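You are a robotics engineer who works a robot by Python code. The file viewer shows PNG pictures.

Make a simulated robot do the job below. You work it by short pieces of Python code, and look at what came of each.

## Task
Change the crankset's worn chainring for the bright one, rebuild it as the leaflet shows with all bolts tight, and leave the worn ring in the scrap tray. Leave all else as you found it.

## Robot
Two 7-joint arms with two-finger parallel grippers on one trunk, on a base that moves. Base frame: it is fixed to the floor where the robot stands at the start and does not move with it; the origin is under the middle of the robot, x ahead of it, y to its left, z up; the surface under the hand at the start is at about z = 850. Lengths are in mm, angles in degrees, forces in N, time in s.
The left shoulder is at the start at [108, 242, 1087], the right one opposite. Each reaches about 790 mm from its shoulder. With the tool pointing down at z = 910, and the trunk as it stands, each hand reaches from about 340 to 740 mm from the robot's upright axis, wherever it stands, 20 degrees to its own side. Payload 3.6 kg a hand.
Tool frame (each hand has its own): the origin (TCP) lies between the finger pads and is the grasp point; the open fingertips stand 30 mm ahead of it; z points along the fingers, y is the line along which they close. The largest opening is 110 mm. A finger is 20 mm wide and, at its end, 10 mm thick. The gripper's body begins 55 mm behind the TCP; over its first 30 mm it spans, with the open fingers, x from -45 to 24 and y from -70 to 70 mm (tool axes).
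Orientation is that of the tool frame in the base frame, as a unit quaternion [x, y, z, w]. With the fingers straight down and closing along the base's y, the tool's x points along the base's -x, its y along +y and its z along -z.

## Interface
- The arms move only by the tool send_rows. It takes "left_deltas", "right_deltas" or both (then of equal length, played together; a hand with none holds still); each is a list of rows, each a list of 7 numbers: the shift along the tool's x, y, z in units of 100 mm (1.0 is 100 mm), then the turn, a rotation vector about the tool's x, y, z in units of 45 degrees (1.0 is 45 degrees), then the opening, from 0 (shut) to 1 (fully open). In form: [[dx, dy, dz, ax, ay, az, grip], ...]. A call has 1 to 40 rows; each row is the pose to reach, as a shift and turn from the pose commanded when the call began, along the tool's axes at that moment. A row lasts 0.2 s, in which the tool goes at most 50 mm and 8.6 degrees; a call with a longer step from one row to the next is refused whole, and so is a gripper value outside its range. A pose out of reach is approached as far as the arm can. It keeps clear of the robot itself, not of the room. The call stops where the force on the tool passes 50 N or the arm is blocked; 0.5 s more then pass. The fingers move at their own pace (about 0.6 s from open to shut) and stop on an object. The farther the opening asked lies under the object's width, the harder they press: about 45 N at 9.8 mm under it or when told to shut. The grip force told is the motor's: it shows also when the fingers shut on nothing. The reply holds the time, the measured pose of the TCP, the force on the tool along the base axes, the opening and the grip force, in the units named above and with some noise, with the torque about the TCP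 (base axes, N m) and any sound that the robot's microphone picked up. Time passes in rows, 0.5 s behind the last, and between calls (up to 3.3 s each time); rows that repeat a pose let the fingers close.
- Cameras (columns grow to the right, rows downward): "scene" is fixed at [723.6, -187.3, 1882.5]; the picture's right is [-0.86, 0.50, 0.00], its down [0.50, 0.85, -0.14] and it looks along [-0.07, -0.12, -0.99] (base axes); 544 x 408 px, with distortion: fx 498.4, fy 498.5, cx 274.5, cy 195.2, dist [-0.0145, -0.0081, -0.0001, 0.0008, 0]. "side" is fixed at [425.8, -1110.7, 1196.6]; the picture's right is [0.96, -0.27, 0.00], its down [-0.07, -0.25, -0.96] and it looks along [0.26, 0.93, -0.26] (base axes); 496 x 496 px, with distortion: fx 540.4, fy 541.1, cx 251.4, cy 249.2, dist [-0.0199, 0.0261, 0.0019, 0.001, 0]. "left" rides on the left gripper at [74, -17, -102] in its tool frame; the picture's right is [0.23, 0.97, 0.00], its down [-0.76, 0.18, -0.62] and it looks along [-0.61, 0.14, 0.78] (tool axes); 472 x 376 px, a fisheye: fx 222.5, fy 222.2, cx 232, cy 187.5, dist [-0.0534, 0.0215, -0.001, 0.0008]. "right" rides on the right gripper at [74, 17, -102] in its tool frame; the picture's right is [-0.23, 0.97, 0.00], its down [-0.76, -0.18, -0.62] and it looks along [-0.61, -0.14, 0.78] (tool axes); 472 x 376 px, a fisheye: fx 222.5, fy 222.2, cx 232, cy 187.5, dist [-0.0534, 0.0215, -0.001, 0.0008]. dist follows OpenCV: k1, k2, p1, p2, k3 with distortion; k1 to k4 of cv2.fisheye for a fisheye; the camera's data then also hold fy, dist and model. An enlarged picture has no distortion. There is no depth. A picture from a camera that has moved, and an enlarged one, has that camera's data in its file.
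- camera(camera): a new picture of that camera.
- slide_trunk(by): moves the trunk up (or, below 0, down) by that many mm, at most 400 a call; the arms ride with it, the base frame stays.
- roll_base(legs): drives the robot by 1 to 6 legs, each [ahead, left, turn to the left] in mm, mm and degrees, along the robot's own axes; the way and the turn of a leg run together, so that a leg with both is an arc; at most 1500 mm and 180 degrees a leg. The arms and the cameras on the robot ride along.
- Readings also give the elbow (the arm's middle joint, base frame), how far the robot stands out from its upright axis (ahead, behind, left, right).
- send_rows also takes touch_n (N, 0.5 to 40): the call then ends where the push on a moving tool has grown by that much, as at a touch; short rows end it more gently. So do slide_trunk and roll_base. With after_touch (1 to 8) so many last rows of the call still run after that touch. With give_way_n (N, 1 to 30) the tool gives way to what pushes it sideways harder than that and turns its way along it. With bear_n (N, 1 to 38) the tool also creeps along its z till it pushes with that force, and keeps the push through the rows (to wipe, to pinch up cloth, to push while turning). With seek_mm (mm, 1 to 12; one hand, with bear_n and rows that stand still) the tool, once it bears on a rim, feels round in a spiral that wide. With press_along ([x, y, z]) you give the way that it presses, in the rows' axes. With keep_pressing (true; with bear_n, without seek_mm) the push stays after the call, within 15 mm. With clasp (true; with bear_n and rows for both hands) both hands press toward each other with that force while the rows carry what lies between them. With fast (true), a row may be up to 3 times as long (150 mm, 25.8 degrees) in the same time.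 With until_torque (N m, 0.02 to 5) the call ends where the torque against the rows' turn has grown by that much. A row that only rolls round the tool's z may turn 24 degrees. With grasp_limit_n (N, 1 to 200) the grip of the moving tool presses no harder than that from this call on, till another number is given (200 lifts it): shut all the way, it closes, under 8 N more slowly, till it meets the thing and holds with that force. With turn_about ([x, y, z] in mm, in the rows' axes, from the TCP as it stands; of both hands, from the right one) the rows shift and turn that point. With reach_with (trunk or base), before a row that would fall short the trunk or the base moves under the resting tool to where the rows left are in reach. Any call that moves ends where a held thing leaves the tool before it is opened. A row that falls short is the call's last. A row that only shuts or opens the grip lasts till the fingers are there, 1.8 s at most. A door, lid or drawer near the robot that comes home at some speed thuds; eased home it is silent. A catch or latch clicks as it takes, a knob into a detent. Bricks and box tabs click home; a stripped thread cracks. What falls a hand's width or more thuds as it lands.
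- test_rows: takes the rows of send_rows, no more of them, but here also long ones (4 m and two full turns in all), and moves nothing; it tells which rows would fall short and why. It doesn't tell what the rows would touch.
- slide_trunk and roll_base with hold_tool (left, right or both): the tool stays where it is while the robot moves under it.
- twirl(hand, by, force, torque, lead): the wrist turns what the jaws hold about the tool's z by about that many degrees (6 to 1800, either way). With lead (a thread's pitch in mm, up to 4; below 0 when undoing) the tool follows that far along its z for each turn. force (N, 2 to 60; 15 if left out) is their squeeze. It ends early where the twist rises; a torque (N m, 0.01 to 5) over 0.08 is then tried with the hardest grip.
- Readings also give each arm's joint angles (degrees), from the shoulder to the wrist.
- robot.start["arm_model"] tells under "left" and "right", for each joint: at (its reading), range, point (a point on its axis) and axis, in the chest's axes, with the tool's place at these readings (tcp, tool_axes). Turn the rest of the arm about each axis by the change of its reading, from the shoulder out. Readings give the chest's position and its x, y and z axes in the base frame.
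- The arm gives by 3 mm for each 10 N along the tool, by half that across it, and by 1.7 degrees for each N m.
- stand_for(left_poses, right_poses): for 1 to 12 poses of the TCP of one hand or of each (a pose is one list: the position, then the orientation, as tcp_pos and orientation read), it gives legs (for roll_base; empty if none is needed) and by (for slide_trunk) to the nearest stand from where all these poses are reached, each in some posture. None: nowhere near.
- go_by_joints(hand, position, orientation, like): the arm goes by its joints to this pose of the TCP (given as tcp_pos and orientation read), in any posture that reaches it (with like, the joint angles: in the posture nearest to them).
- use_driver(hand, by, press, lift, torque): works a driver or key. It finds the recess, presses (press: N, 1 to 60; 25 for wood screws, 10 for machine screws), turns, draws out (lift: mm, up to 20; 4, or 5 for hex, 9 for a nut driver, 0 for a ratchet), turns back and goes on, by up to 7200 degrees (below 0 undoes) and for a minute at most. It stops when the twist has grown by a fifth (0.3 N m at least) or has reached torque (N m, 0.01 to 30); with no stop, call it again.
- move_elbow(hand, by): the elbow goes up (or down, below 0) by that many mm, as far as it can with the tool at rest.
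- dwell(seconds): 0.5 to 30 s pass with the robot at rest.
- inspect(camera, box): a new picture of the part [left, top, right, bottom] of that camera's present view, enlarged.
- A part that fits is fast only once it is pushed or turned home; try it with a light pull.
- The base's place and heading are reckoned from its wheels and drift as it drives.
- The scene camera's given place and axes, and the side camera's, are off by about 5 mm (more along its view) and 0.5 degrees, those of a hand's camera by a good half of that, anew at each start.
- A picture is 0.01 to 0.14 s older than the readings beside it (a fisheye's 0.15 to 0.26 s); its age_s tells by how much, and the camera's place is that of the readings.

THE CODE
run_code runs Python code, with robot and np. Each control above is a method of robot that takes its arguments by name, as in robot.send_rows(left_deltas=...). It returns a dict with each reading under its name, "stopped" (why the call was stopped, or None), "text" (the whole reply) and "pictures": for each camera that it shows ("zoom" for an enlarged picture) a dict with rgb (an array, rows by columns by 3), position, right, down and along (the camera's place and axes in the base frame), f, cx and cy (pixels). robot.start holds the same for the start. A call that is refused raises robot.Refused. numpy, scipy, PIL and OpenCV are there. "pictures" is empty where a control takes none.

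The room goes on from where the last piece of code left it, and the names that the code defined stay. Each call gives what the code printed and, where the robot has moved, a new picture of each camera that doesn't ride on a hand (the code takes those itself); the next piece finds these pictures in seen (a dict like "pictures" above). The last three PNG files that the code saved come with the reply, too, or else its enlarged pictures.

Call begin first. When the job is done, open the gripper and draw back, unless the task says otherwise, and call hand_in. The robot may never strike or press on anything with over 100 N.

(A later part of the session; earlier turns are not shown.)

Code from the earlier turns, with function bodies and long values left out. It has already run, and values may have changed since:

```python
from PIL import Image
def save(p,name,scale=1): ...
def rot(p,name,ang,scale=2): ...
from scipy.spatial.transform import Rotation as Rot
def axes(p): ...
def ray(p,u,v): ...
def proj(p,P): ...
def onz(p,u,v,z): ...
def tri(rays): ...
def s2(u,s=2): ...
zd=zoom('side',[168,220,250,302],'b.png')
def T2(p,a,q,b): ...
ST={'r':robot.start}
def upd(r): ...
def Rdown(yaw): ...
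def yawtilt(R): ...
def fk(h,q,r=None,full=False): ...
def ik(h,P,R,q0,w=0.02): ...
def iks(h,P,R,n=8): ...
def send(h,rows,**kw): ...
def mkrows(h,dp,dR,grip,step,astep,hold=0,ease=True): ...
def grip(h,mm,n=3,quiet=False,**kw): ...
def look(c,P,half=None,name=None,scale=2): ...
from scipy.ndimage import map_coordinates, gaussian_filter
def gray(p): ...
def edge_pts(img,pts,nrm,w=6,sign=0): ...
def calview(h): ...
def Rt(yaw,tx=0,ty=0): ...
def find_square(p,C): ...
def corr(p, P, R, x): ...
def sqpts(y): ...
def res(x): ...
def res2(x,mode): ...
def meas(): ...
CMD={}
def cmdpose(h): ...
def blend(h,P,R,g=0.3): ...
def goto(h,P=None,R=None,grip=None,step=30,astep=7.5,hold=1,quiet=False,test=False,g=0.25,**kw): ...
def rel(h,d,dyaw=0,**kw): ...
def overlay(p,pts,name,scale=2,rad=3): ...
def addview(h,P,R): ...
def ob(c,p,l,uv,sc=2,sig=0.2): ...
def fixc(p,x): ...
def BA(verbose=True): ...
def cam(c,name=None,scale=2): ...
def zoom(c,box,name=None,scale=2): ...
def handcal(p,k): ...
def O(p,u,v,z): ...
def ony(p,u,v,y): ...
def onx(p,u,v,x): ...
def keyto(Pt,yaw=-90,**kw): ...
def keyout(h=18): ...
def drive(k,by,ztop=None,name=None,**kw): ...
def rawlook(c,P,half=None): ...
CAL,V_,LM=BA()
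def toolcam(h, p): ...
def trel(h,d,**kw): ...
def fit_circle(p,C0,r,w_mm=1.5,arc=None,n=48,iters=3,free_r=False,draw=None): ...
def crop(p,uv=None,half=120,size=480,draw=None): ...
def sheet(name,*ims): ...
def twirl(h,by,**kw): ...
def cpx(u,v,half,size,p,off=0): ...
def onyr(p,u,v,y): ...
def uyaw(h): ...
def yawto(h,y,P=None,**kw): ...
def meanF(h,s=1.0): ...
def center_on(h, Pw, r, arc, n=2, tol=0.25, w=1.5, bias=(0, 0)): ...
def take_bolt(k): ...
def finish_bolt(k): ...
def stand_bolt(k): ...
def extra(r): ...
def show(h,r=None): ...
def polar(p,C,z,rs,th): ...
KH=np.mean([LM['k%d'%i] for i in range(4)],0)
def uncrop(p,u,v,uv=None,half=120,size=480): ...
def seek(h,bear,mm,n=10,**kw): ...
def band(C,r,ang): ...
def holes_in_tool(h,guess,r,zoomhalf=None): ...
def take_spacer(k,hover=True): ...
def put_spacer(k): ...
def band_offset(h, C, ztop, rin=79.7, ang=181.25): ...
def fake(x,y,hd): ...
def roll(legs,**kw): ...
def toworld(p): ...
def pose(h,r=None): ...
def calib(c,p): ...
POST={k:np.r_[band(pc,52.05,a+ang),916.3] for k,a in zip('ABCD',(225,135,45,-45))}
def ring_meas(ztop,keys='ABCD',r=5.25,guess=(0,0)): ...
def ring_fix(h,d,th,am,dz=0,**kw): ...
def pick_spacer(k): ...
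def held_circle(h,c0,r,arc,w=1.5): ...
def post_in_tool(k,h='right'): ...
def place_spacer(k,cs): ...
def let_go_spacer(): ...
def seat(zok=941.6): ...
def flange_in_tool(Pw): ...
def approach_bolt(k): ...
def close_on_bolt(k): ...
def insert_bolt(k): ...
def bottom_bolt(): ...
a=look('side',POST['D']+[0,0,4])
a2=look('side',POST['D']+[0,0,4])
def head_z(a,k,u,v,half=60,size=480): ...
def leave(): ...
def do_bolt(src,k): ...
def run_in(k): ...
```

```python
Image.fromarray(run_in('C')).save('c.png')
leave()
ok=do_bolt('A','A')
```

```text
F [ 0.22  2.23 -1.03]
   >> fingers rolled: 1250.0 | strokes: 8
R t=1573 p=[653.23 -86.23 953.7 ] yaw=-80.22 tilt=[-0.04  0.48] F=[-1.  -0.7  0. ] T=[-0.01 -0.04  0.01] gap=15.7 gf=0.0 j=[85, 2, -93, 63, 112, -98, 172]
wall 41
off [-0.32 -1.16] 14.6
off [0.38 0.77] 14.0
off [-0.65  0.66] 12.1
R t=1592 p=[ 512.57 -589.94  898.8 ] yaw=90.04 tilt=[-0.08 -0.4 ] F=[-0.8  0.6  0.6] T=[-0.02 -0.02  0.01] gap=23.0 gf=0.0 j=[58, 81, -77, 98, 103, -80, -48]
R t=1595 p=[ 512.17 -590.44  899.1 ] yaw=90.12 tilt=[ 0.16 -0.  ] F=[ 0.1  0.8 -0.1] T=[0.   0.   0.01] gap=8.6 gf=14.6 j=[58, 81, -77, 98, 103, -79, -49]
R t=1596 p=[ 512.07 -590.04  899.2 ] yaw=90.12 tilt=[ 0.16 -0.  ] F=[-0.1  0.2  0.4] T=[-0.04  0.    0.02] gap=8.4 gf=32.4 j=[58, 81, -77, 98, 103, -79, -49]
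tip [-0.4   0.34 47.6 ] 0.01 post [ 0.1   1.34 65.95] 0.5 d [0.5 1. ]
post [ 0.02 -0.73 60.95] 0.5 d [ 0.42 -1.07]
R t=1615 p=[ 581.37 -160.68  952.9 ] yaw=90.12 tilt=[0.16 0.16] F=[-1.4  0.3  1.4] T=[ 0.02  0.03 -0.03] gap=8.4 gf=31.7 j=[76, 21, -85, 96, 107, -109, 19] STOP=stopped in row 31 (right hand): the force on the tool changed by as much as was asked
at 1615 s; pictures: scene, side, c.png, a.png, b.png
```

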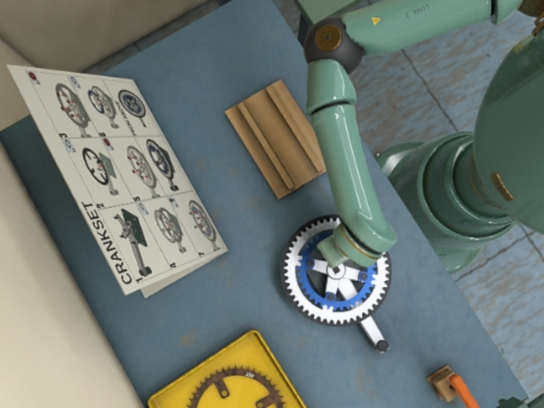

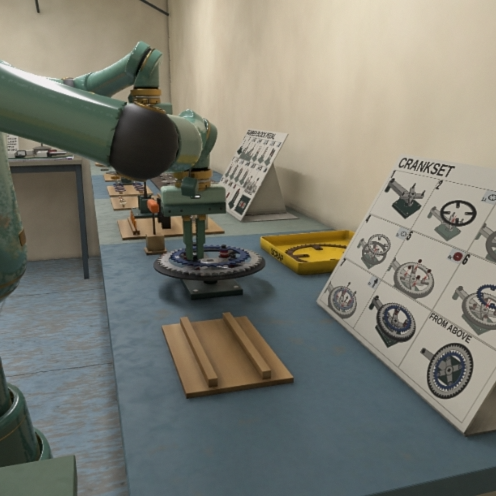

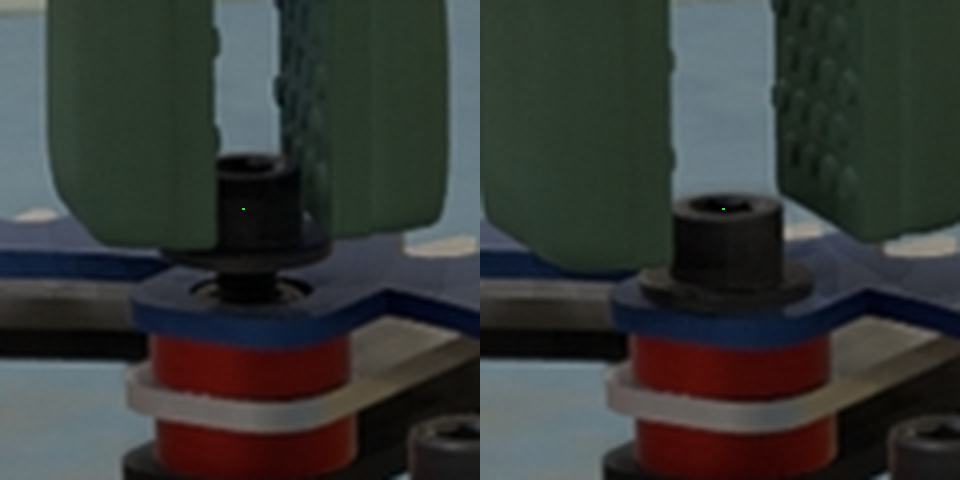

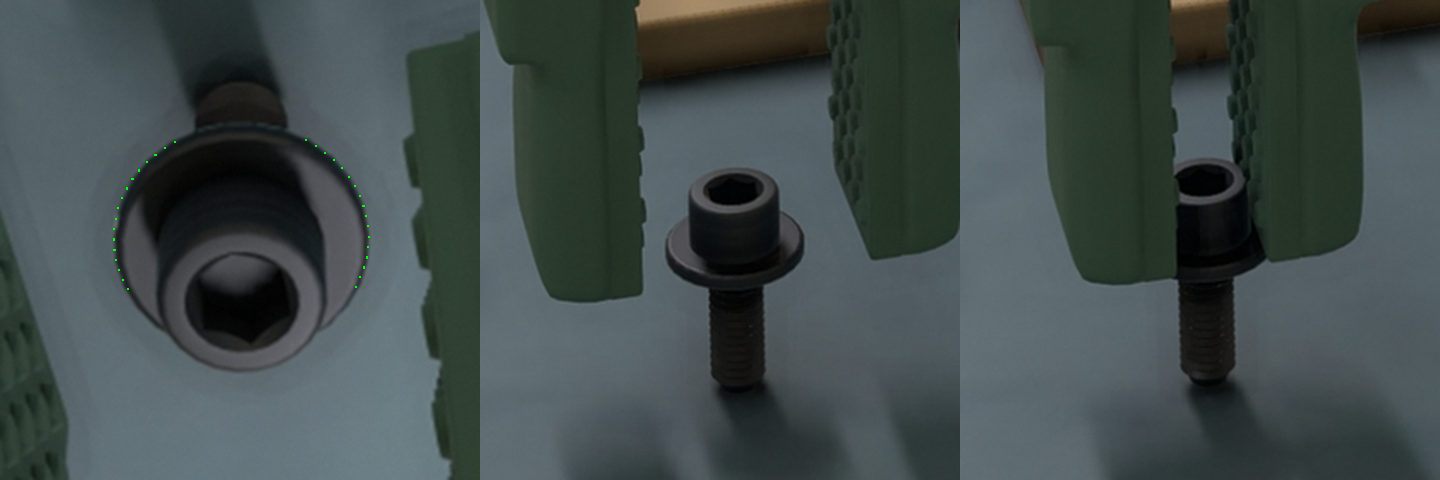

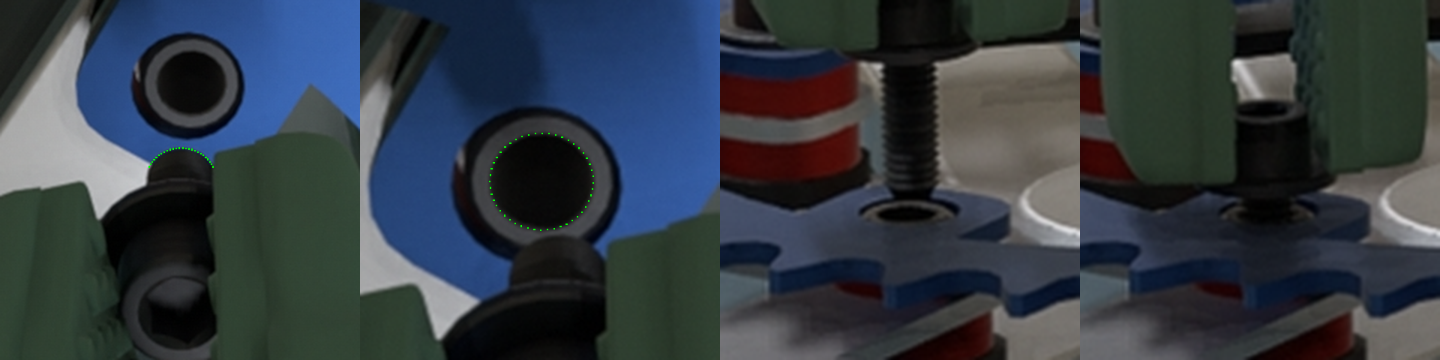

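```python
Image.fromarray(run_in('A')).save('c.png')
leave()
yawto('right',90,[520,-300,1060],quiet=True); goto('right',[500,-450,1200],90,quiet=True)
goto('left',[520,176,1020],-10,grip=50/110,hold=2)
k4=look('left',[540,176,930],70,'a.png'); k3=zoom('side',[115,170,197,252],'b.png')
```

```text
F [-0.86  0.3   0.35]
   >> fingers rolled: 1220.0 | strokes: 8
R t=1678 p=[ 581.47 -161.38  950.1 ] yaw=-51.38 tilt=[-0.16  0.2 ] F=[ 0.  -0.1  0.1] T=[ 0.01 -0.02  0.  ] gap=15.5 gf=0.1 j=[98, 18, -114, 95, 113, -79, 151]
wall 40
L t=1693 p=[ 517.04  176.45 1017.4 ] yaw=-9.72 tilt=[0.36 0.2 ] F=[-0.5  0.9  0.7] T=[0.   0.   0.01] gap=50.1 gf=0.0 j=[79, 64, -78, 124, 118, -111, 85]
at 1693 s; pictures: scene, side, c.png, a.png, b.png
```

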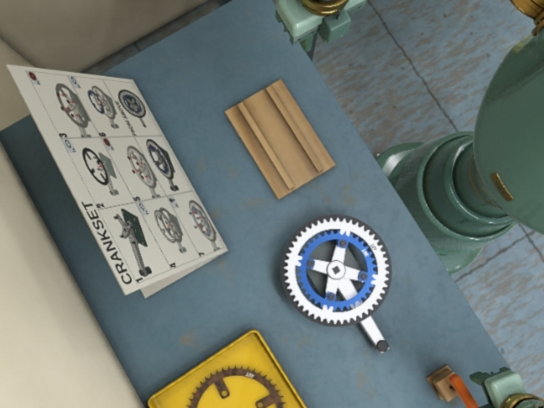

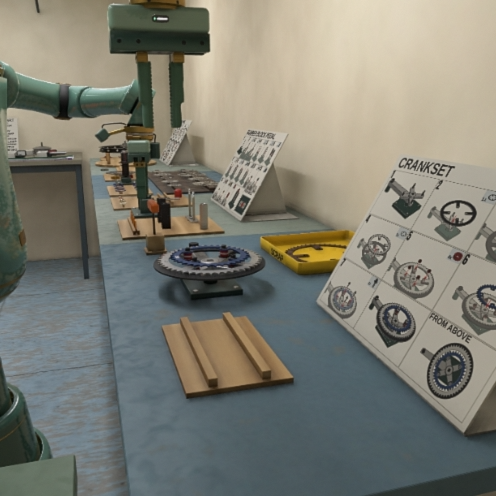

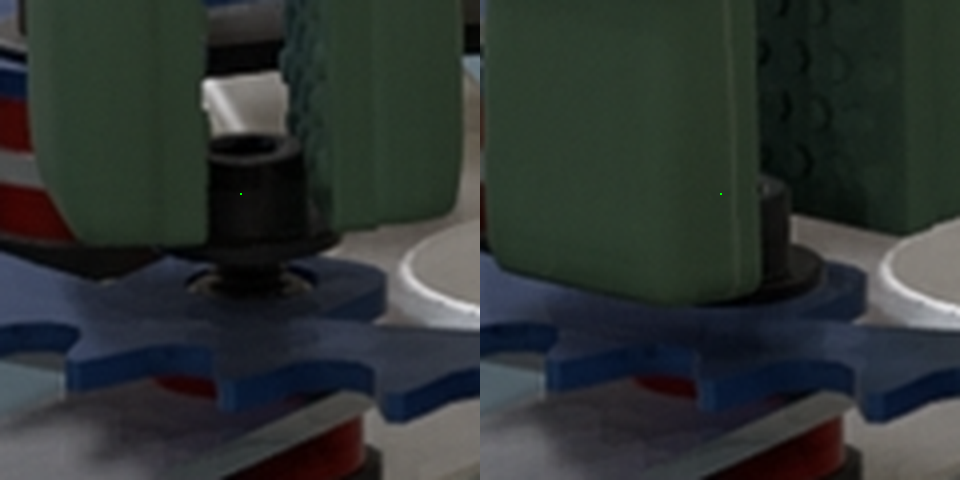

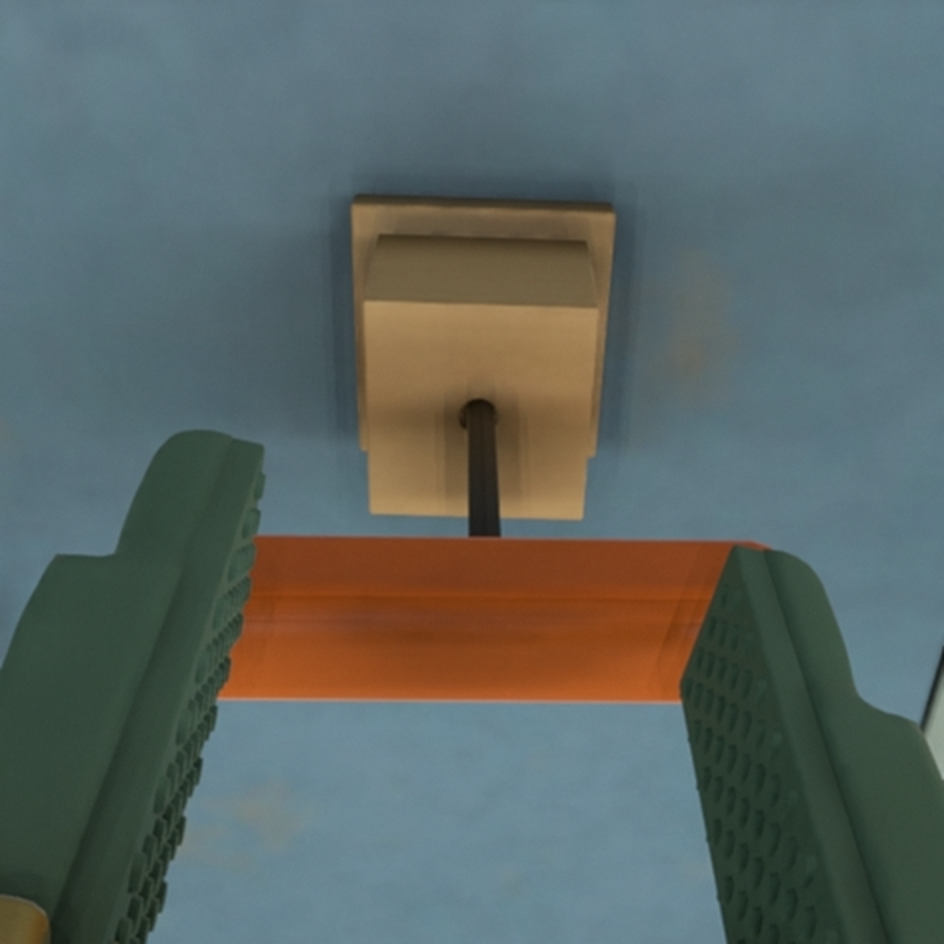

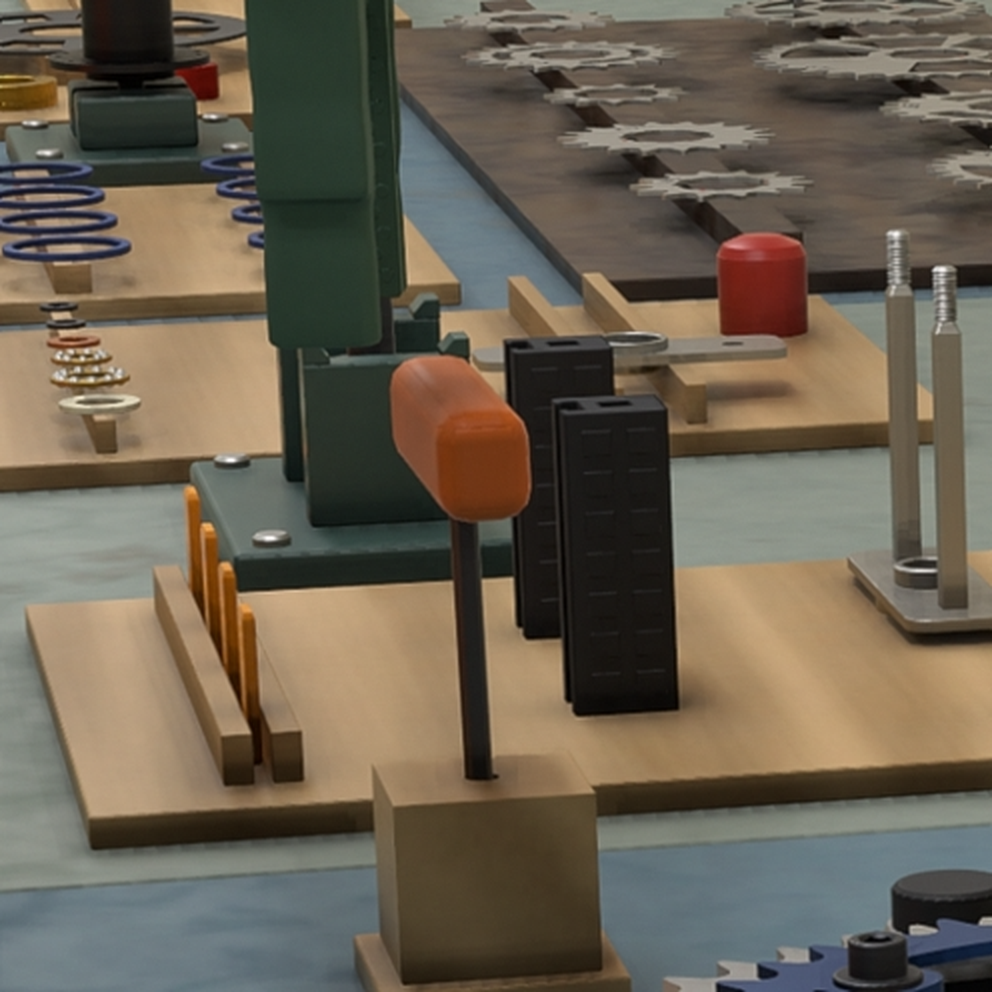

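```python
s_lo=ony(k3,479.5,775,176.5); s_hi=ony(k3,464.5,530,177.5); print(s_lo,s_hi)
hole=O(k4,478,417,893.9); y1=onx(k4,481,425,s_lo[0]); y2=onx(k4,484.5,533,s_hi[0]); print(hole,y1,y2)
e1,e2=O(k4,230,700,971),O(k4,680,703,971); print('handle dir',np.degrees(np.arctan2(*(e2-e1)[1::-1])))
ly=(y2[1]-y1[1])/(y2[2]-y1[2]); print('lean y deg',np.degrees(ly))
ytop=176.2+(y1[1]-hole[1])+ly*(967-y1[2]); print(ytop)
Rk=Rot.from_euler('x',-np.degrees(ly),degrees=True)*Rdown(-88.0); print(yawtilt(Rk))
goto('left',[539.5,ytop,1020],Rk,quiet=True)
goto('left',[539.5,ytop,985],Rk,step=10,hold=2,quiet=True)
goto('left',[539.5,ytop,967.3],Rk,step=6,hold=2)
grip('left',0,5,grasp_limit_n=15)
grip('left',0,4,grasp_limit_n=200)
KEYHOME=cmdpose('left')
trel('left',[0,0,-20],step=5); trel('left',[0,0,-45],step=10)
k7=zoom('side',[115,160,197,242]); c7=look('scene',KH+[0,0,25]); sheet('a.png',crop(k7,half=248),crop(c7,half=200))
```

```text
[539.52 176.5  894.88] [538.97 177.5  944.83]
[540.85 175.75 893.9 ] [539.52 176.29 900.26] [538.97 177.22 940.2 ]
handle dir 92.99457395592894
lean y deg 1.3365192572617448
178.29334603936846
(np.float64(-87.99945618564558), array([-0.  , -1.34]))
L t=1699 p=[538.75 179.08 966.3 ] yaw=-88.09 tilt=[ 0.1  -1.05] F=[ 0.3  0.7 -0.7] T=[ 0.   -0.02 -0.01] gap=50.1 gf=0.1 j=[62, 60, -67, 116, 109, -110, 0]
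L t=1702 p=[538.55 178.98 966.  ] yaw=-88.10 tilt=[ 0.42 -1.05] F=[1.5 1.3 1.5] T=[ 0.03 -0.18 -0.01] gap=17.9 gf=13.0 j=[62, 60, -67, 117, 108, -110, 0]
L t=1703 p=[538.55 178.88 966.  ] yaw=-88.10 tilt=[ 0.42 -1.05] F=[-0.2  1.5  1.6] T=[ 0.14 -0.11 -0.01] gap=17.4 gf=44.9 j=[62, 60, -67, 117, 108, -110, 0]
L t=1705 p=[538.45 178.88 986.8 ] yaw=-88.10 tilt=[ 0.26 -1.37] F=[-0.8  0.1 -0.2] T=[0.06 0.   0.03] gap=17.4 gf=45.4 j=[65, 60, -67, 117, 113, -112, 2]
L t=1707 p=[ 537.96  180.88 1032.3 ] yaw=-88.10 tilt=[ 0.26 -1.37] F=[ 0.3  0.7 -0.4] T=[0.01 0.   0.  ] gap=17.3 gf=44.9 j=[72, 62, -67, 119, 122, -118, 6]
at 1707 s; pictures: scene, side, a.png
```

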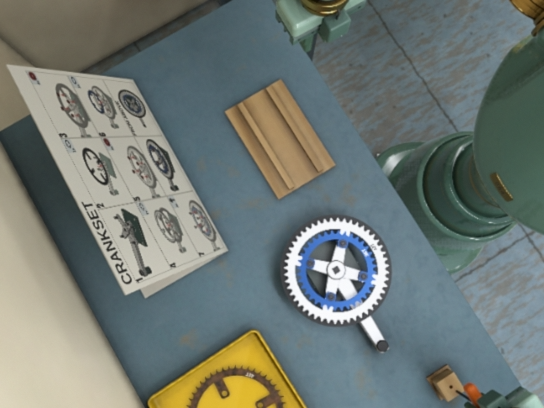

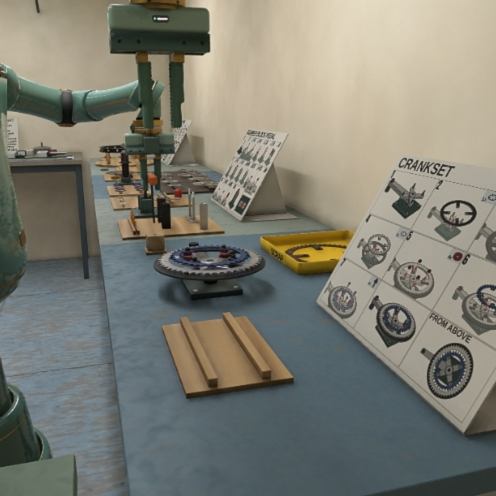

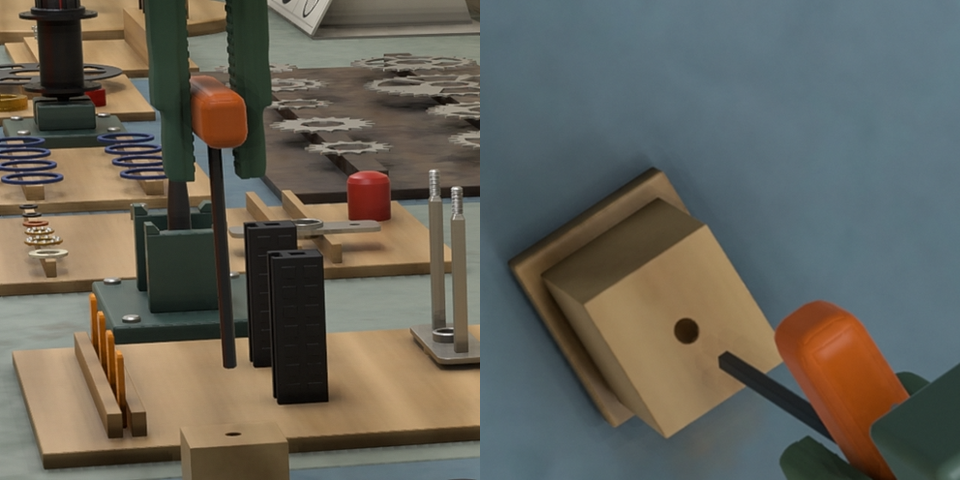

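```python
tp=tri([ray(k7,*uncrop(k7,229.5,366,half=248)),ray(c7,*uncrop(c7,724,359,half=200))]); P,R=cmdpose('left'); Pm,Rm=pose('left'); print(tp,R.inv().apply(tp[0]-P),Rm.inv().apply(tp[0]-Pm))
goto('left',[560,50,1085],-90,quiet=True)
goto('left',[*POST['A'][:2],1085],-90,quiet=True)
goto('left',[*POST['A'][:2],1048],-90,step=10,hold=2)
out=[]
for y in (-90,-180,0):
    yawto('left',y,hold=2); t=look('side',POST['A']+[0,0,50]); out.append((t,cmdpose('left'),pose('left')))
yawto('left',-90,hold=2)
sheet('a.png',*[crop(t,half=248,size=496,draw=[proj(t,[POST['A']+[0,0,z] for z in range(10,110,5)])]) for t,_,_ in out])
```

```text
(array([540.45, 176.07, 923.19]), [np.float64(0.5913661262950717), np.float64(0.5913661262947773)]) [ -1.48   1.06 108.9 ] [ -2.25   1.91 109.2 ]
L t=1713 p=[ 580.37 -159.17 1047.5 ] yaw=-89.88 tilt=[-0.   -0.32] F=[ 1.1  0.  -0.7] T=[ 0.02 -0.03  0.  ] gap=17.3 gf=45.1 j=[86, 1, -80, 81, 121, -120, 30]
L t=1713 p=[ 580.47 -159.17 1047.7 ] yaw=-89.88 tilt=[-0.   -0.32] F=[-0.2  0.4 -0.6] T=[0.   0.01 0.04] gap=17.3 gf=45.0 j=[86, 1, -80, 81, 121, -120, 30]
L t=1717 p=[ 581.67 -159.38 1046.7 ] yaw=-179.97 tilt=[0.23 0.23] F=[-0.7  0.5 -0.4] T=[0.01 0.01 0.03] gap=17.3 gf=44.8 j=[76, -2, -67, 81, 119, -140, -52]
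L t=1723 p=[ 581.67 -160.28 1048.4 ] yaw=0.26 tilt=[-0.    0.11] F=[0.2 0.3 0.3] T=[ 0.    0.   -0.02] gap=17.3 gf=44.6 j=[100, 1, -98, 80, 127, -100, 110]
L t=1727 p=[ 581.47 -159.48 1048.  ] yaw=-90.04 tilt=[-0.08  0.24] F=[ 0.3  0.3 -0.2] T=[ 0.02 -0.01  0.02] gap=17.3 gf=44.9 j=[89, 1, -83, 81, 122, -118, 28]
at 1727 s; pictures: scene, side, a.png
```

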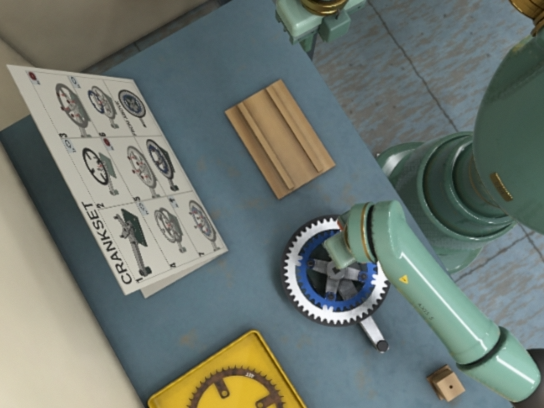

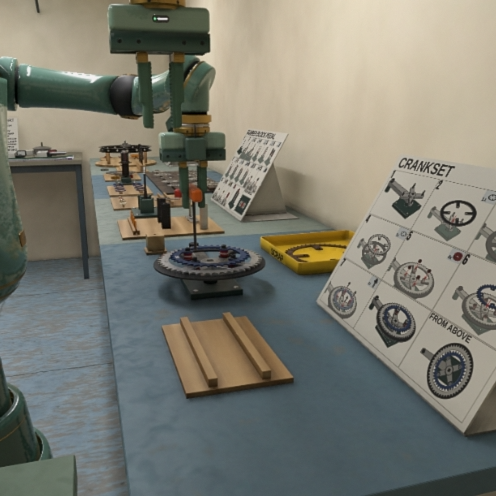

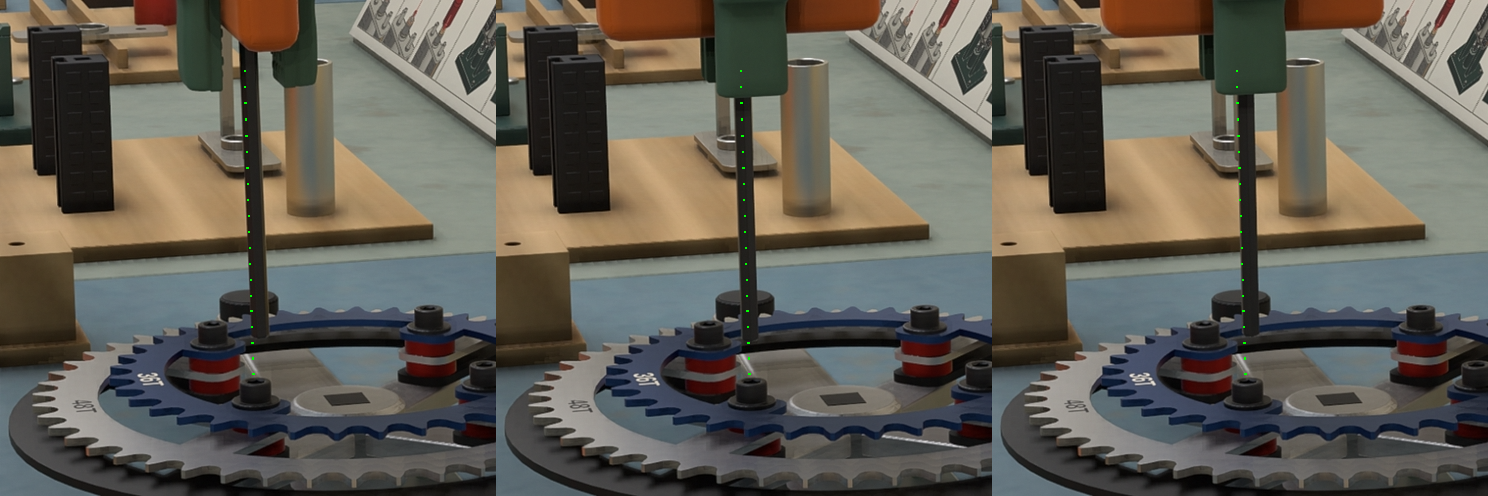

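```python
TIP=np.array([-1.0,1.8,109.3])
HEAD={k:POST[k]+[0,0,7.5] for k in 'ABCD'}
def tip_x(k):
    # lateral offset of the key's shaft from the bolt's axis, from the side camera
    p=look('side',HEAD[k]+[0,0,10]); g=gaussian_filter(gray(p),0.7); xs=np.arange(-9,9.01,0.1); prof=np.zeros(len(xs))
    for z in np.arange(30,50,1.0):
        uv=proj(p,HEAD[k]+np.c_[xs,0*xs,np.full(len(xs),z)]); prof+=map_coordinates(g,[uv[:,1],uv[:,0]],order=1)
    return p
def over(k):
    keyto(HEAD[k]+[0,0,20],-90,hold=2,quiet=True,step=20); keyto(HEAD[k]+[0,0,10],-90,hold=2,quiet=True); keyto(HEAD[k]+[0,0,5],-90,hold=2)
    return look('side',HEAD[k]+[0,0,5])
a=over('A')
r=upd(robot.use_driver(hand='left',by=720,press=10,lift=5)); print(r['text'].split('chest axes')[1].split('\n',1)[-1],r['stopped']); show('left'); CMD['left']=pose('left')
b=look('side',HEAD['A']+[0,0,5]); sheet('a.png',crop(a,half=70,draw=[proj(a,HEAD['A'])]),crop(b,half=70,draw=[proj(b,HEAD['A'])]))
```

```text
L t=1729 p=[ 579.17 -159.67 1038.2 ] yaw=-89.88 tilt=[0.   0.16] F=[ 0.   0.4 -0.6] T=[-0.02  0.    0.03] gap=17.3 gf=45.4 j=[88, 1, -84, 81, 120, -117, 28]
turned: 265.0
stopped: the twist has grown the twist has grown
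L t=1765 p=[ 581.97 -160.78 1029.7 ] yaw=-141.41 tilt=[-0.3   0.87] F=[0.3 1.  1.6] T=[0.   0.09 0.03] gap=17.3 gf=44.7 j=[88, 0, -86, 79, 120, -115, -25] STOP=the twist has grown
at 1765 s; pictures: scene, side, a.png
```

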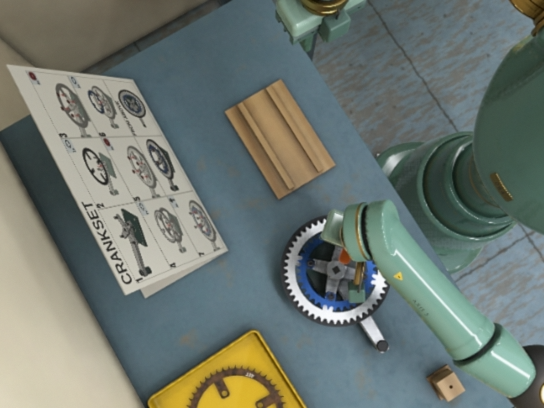

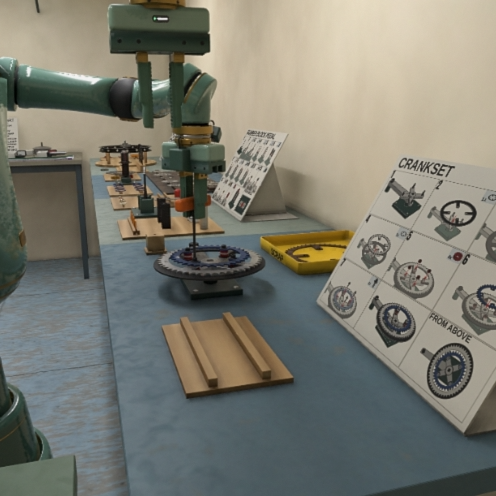

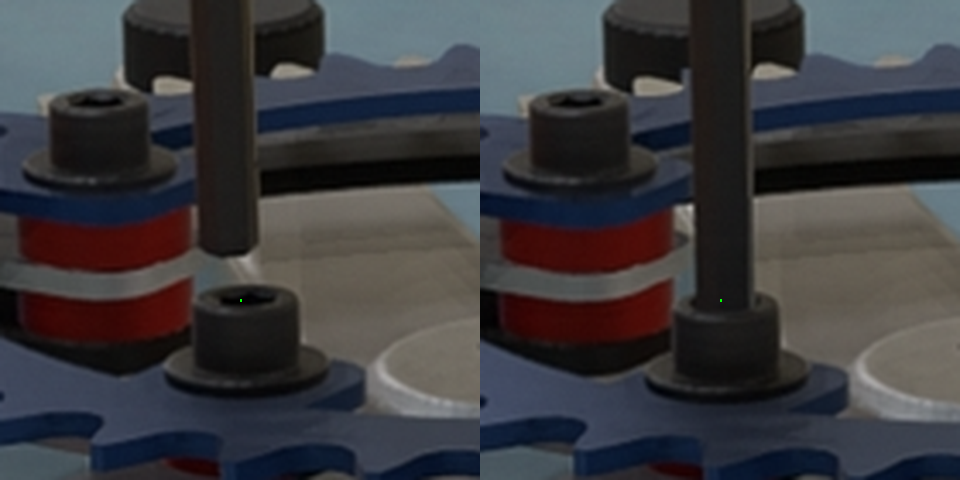

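```python
def turn_key(deg,n=None,**kw):
    P,R=pose('left'); ax=R.inv().apply([0,0,-1.]); n=n or max(2,int(abs(deg)/0.7))
    rows=[[0,0,0]+list(ax*deg*(i+1)/n/45)+[0] for i in range(n)]
    r=send('left',rows+[rows[-1]]*2,turn_about=[float(x) for x in TIP],**kw); CMD['left']=pose('left'); return r
def tq():
    T=[];
    for i in range(3): r=upd(robot.dwell(seconds=0.5)); T.append(r['left_torque'][2])
    return np.mean(T)
y0=yawtilt(pose('left')[1])[0]
for i in range(10):
    r=turn_key(2.5); t=tq(); print(round(y0-yawtilt(pose('left')[1])[0],1),round(t,2),r['left_wrist_force'],r['left_finger_gap'],r['stopped'])
    if abs(t)>0.45 or r['stopped']: break
ZD=fixc(zd,CAL['side']); b=look('side',HEAD['A']+[0,0,5])
sheet('a.png',crop(ZD,proj(ZD,HEAD['A']),half=40,draw=[proj(ZD,HEAD['A'])]),crop(b,proj(b,HEAD['A']),half=40,draw=[proj(b,HEAD['A'])]))
```

```text
2.2 0.17 [-2.0, 0.7, 0.0] 17.3 None
4.7 0.19 [-1.2, 0.8, -2.2] 17.3 None
7.2 0.17 [-1.9, 1.0, -1.7] 17.3 None
9.9 0.2 [-1.2, 0.4, -2.2] 17.3 None
12.2 0.2 [-1.6, 1.4, -1.8] 17.3 None
14.7 0.22 [-2.4, 2.2, -2.2] 17.3 None
17.1 0.22 [-1.5, 1.2, -0.8] 17.3 None
19.7 0.22 [-2.2, 1.4, 1.0] 17.3 None
22.1 0.22 [-2.0, 0.8, 0.7] 17.3 None
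24.7 0.23 [-2.2, 1.5, 0.7] 17.3 None
at 1792 s; pictures: scene, side, a.png
```

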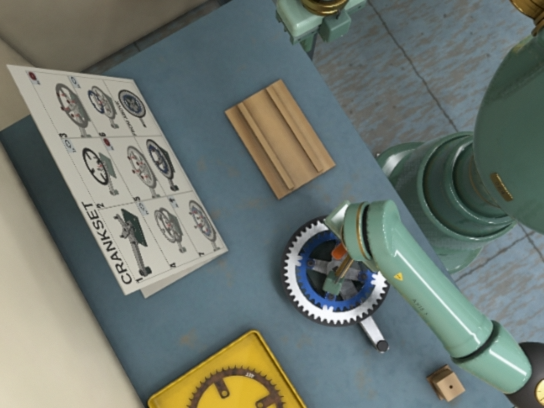

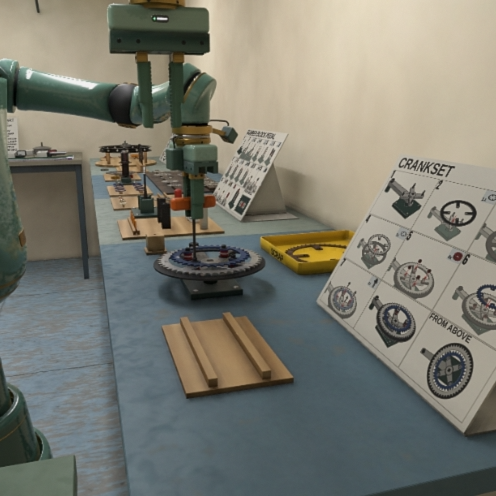

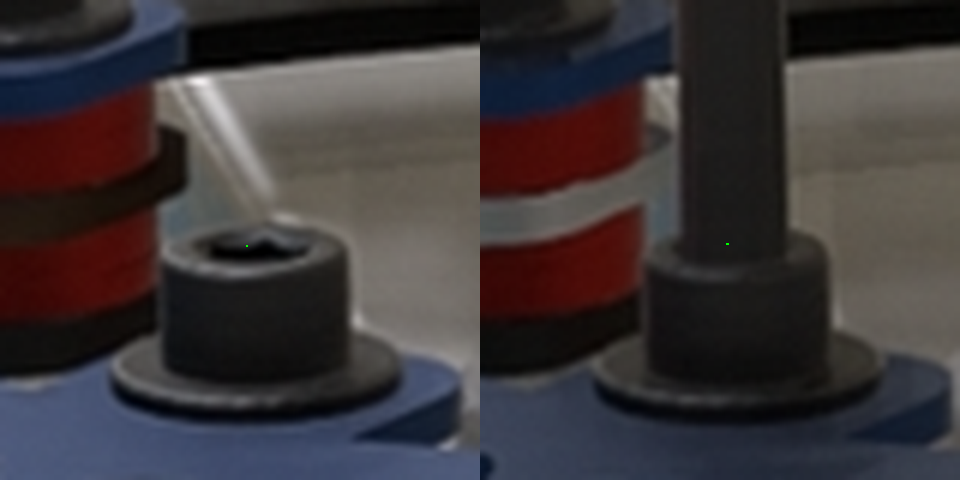

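```python
turn_key(-2); 
def tighten(k,name):
    a=over(k)
    r=upd(robot.use_driver(hand='left',by=720,press=10,lift=5)); print(k,r['text'].split('chest axes')[1].split('\n',1)[-1]); show('left'); CMD['left']=pose('left')
    b=look('side',HEAD[k]+[0,0,5]); sheet(name,crop(a,half=70,draw=[proj(a,HEAD[k])]),crop(b,half=70,draw=[proj(b,HEAD[k])]),crop(ZD,proj(ZD,HEAD[k]+[0,0,5]),half=70,draw=[proj(ZD,HEAD[k])])); return r
def keyout(h=20):
    rel('left',[0,0,h],step=4,quiet=True); yawto('left',-90)
keyout()
TIP=np.array([-1.0,1.0,109.3])
tighten('C','a.png')
```

```text
>> stops so far: 1, the hardest at 51 N
L t=1795 p=[ 581.87 -159.78 1030.1 ] yaw=-163.76 tilt=[0.07 0.36] F=[ 1.8 -1.5 -4.4] T=[-0.02 -0.27  0.16] gap=17.3 gf=44.3 j=[86, 1, -82, 80, 118, -118, -46] STOP=stopped in row 9 (left hand): the force on the tool passed its limit at 51 N (the readings are from after the stop)
   >> stops so far: 1, the hardest at 51 N
L t=1798 p=[ 580.47 -159.97 1030.  ] yaw=-90.61 tilt=[-0.32  0.16] F=[1.3 0.5 1.6] T=[ 0.12 -0.17 -0.11] gap=17.3 gf=45.2 j=[95, 1, -94, 80, 123, -104, 21]
   >> stops so far: 1, the hardest at 51 N
   >> stops so far: 1, the hardest at 51 N
   >> stops so far: 1, the hardest at 51 N
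L t=1802 p=[ 651.34  -83.22 1036.6 ] yaw=-90.04 tilt=[-0.24  0.08] F=[-0.1  0.2 -0.3] T=[-0.03 -0.03 -0.02] gap=17.4 gf=44.8 j=[94, 9, -91, 73, 123, -107, 8]
C stops so far: 1, the hardest at 51 N
turned: 0.0
stopped: the bit has found no recess
L t=1864 p=[ 660.36 -106.45  975.4 ] yaw=-120.39 tilt=[ 4.46 16.71] F=[ 1.4 -0.5 -0.6] T=[-0.02 -0.06  0.  ] gap=17.3 gf=44.6 j=[84, -6, -90, 56, 110, -121, -16] STOP=the bit has found no recess
at 1864 s; hardest force stop 51 N; pictures: scene, side, a.png
```

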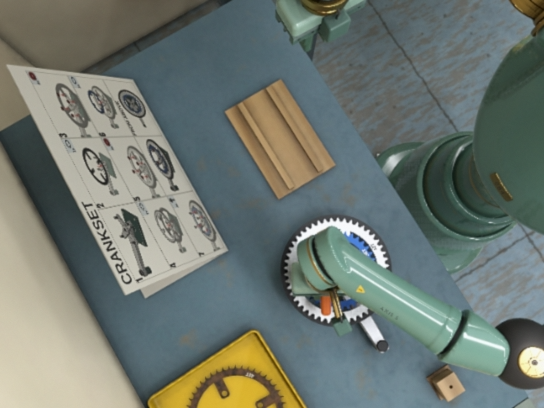

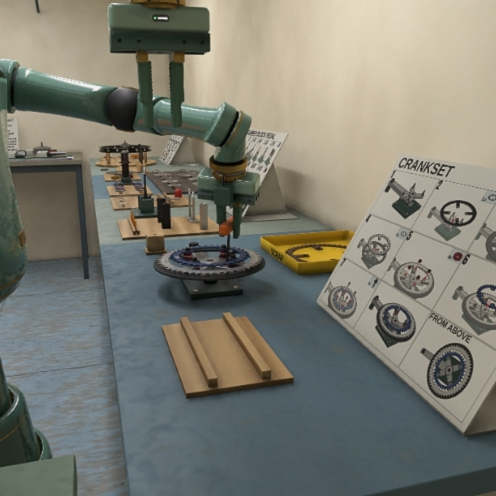

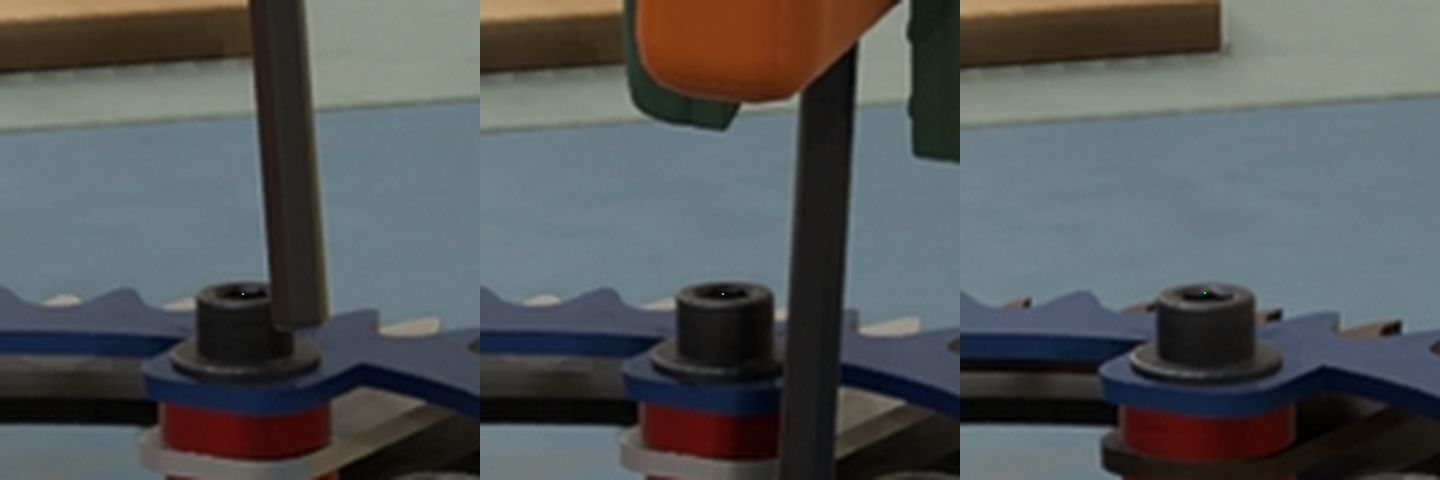

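```python
print(meanF('left'),ST['r']['left_torque'])
a=look('side',[650,-105,915],55,'a.png'); b=cam('left','b.png'); c=look('left',[650,-100,890],60,'c.png')
```

```text
[ 0.95 -0.33 -0.58] [-0.06, -0.08, -0.03]
at 1865 s; pictures: scene, side, a.png, b.png, c.png
```

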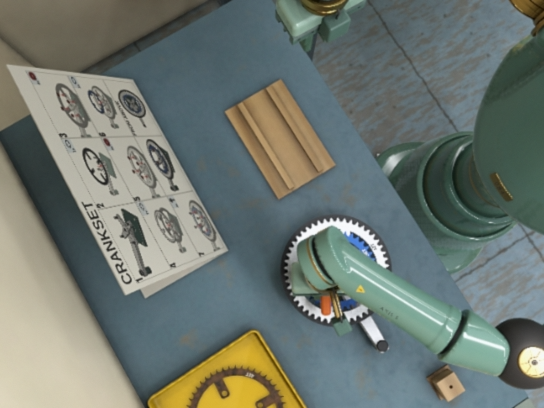

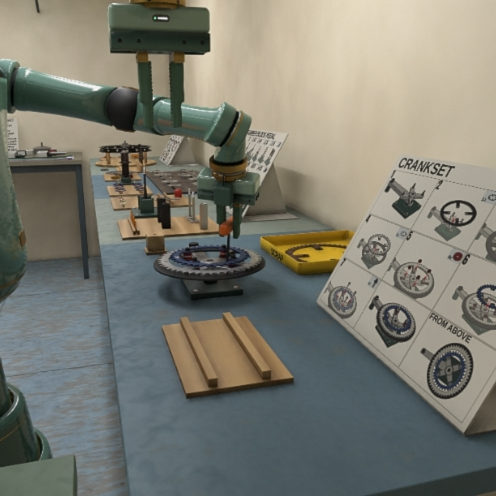

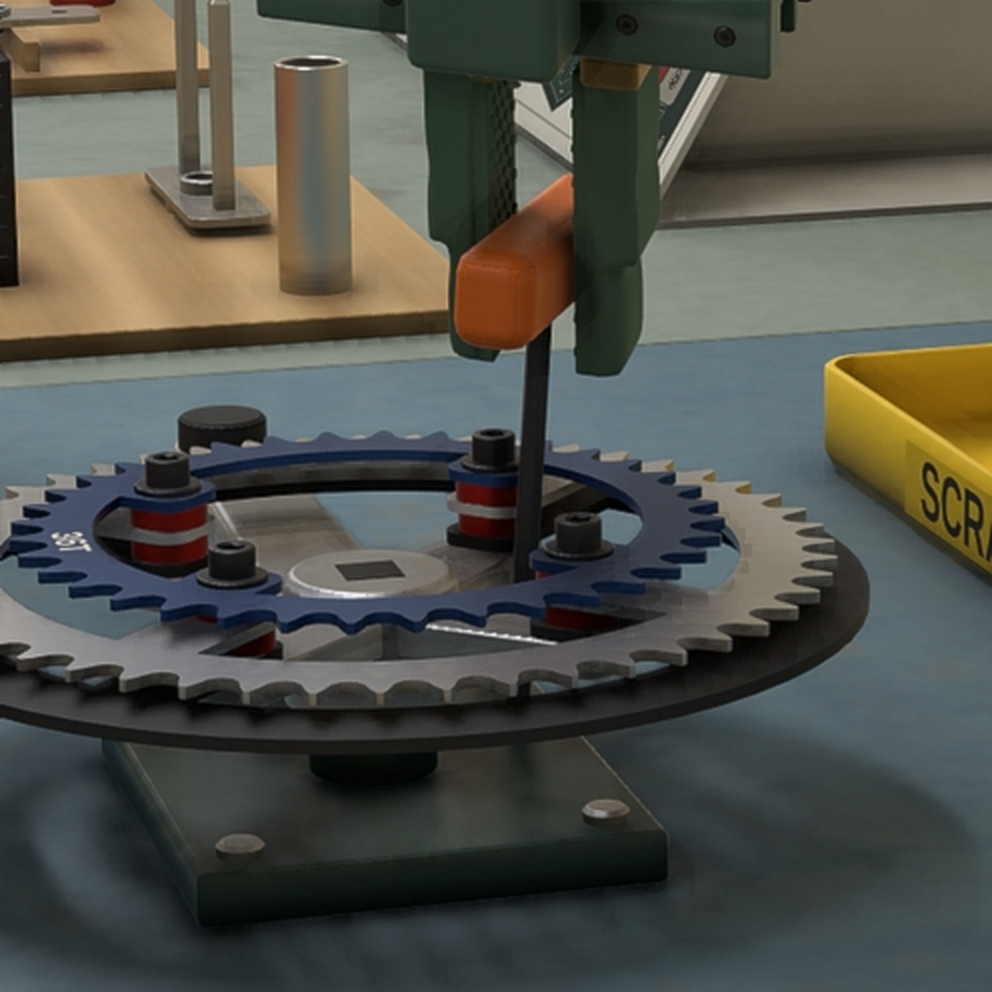

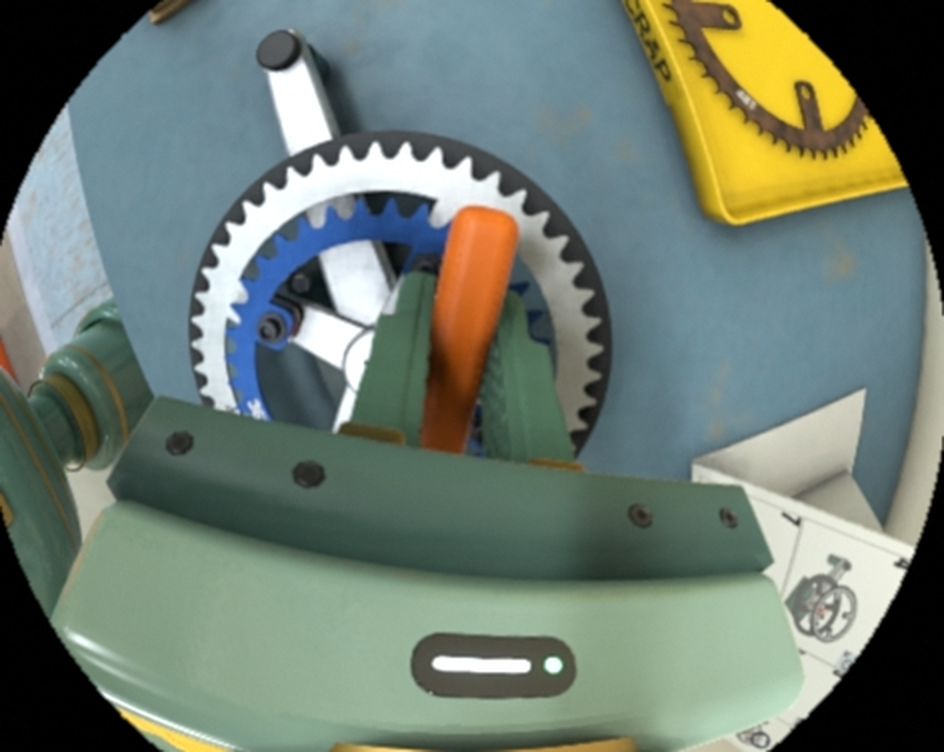

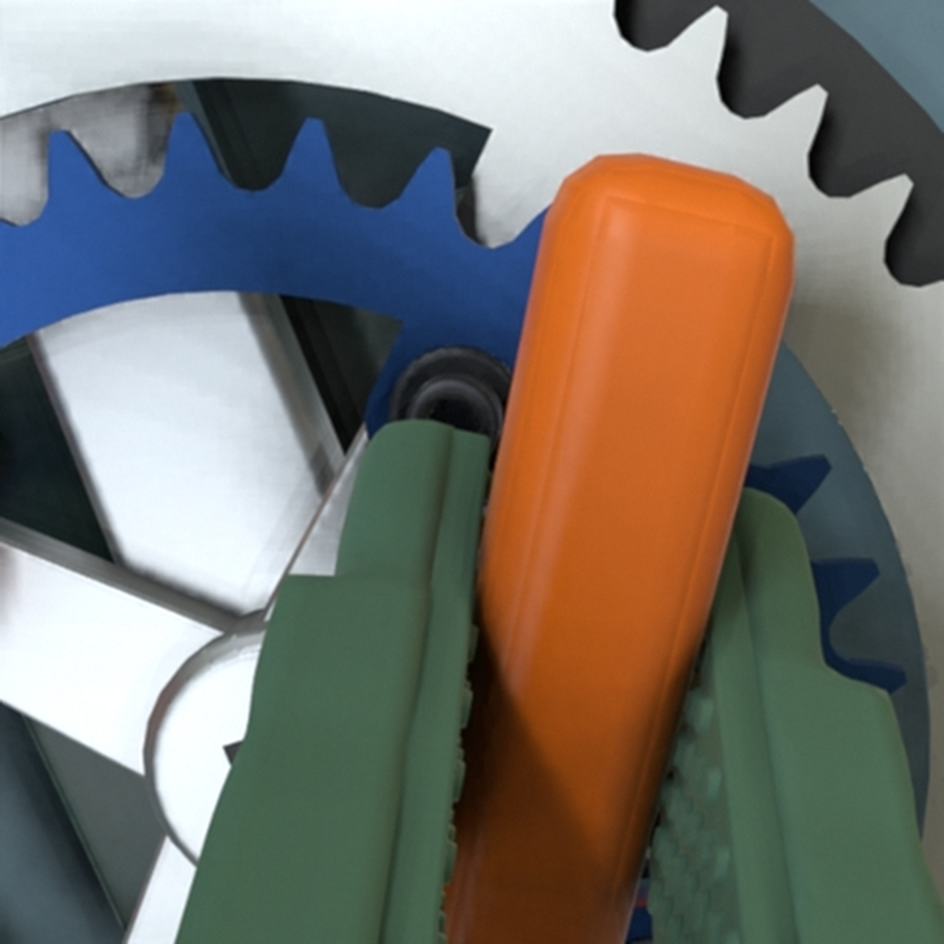

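```python
def extra(r):
    keys=('clock','left_','right_','trunk travel','robot x','stands out','chest ','left joints allow','right joints allow','stopped','stops so far: 1, the hardest at 51')
    out=[l for l in r['text'].split('\n') if l and not l.startswith(keys)]
    if out: print('   >>',' | '.join(out))
goto('right',[470,-330,1060],55,quiet=True)
goto('right',[480,-260,980],25,step=15,hold=2)
b=look('right',[657,-103,915],45,'b.png'); a=look('side',[650,-105,915],55)
```

```text
R t=1870 p=[ 479.92 -258.92  980.7 ] yaw=24.87 tilt=[-0.11 -0.02] F=[-0.7 -0.4  0.5] T=[0.   0.02 0.02] gap=21.5 gf=0.0 j=[94, 43, -105, 128, 107, -93, 90]
at 1870 s; pictures: scene, side, b.png
```

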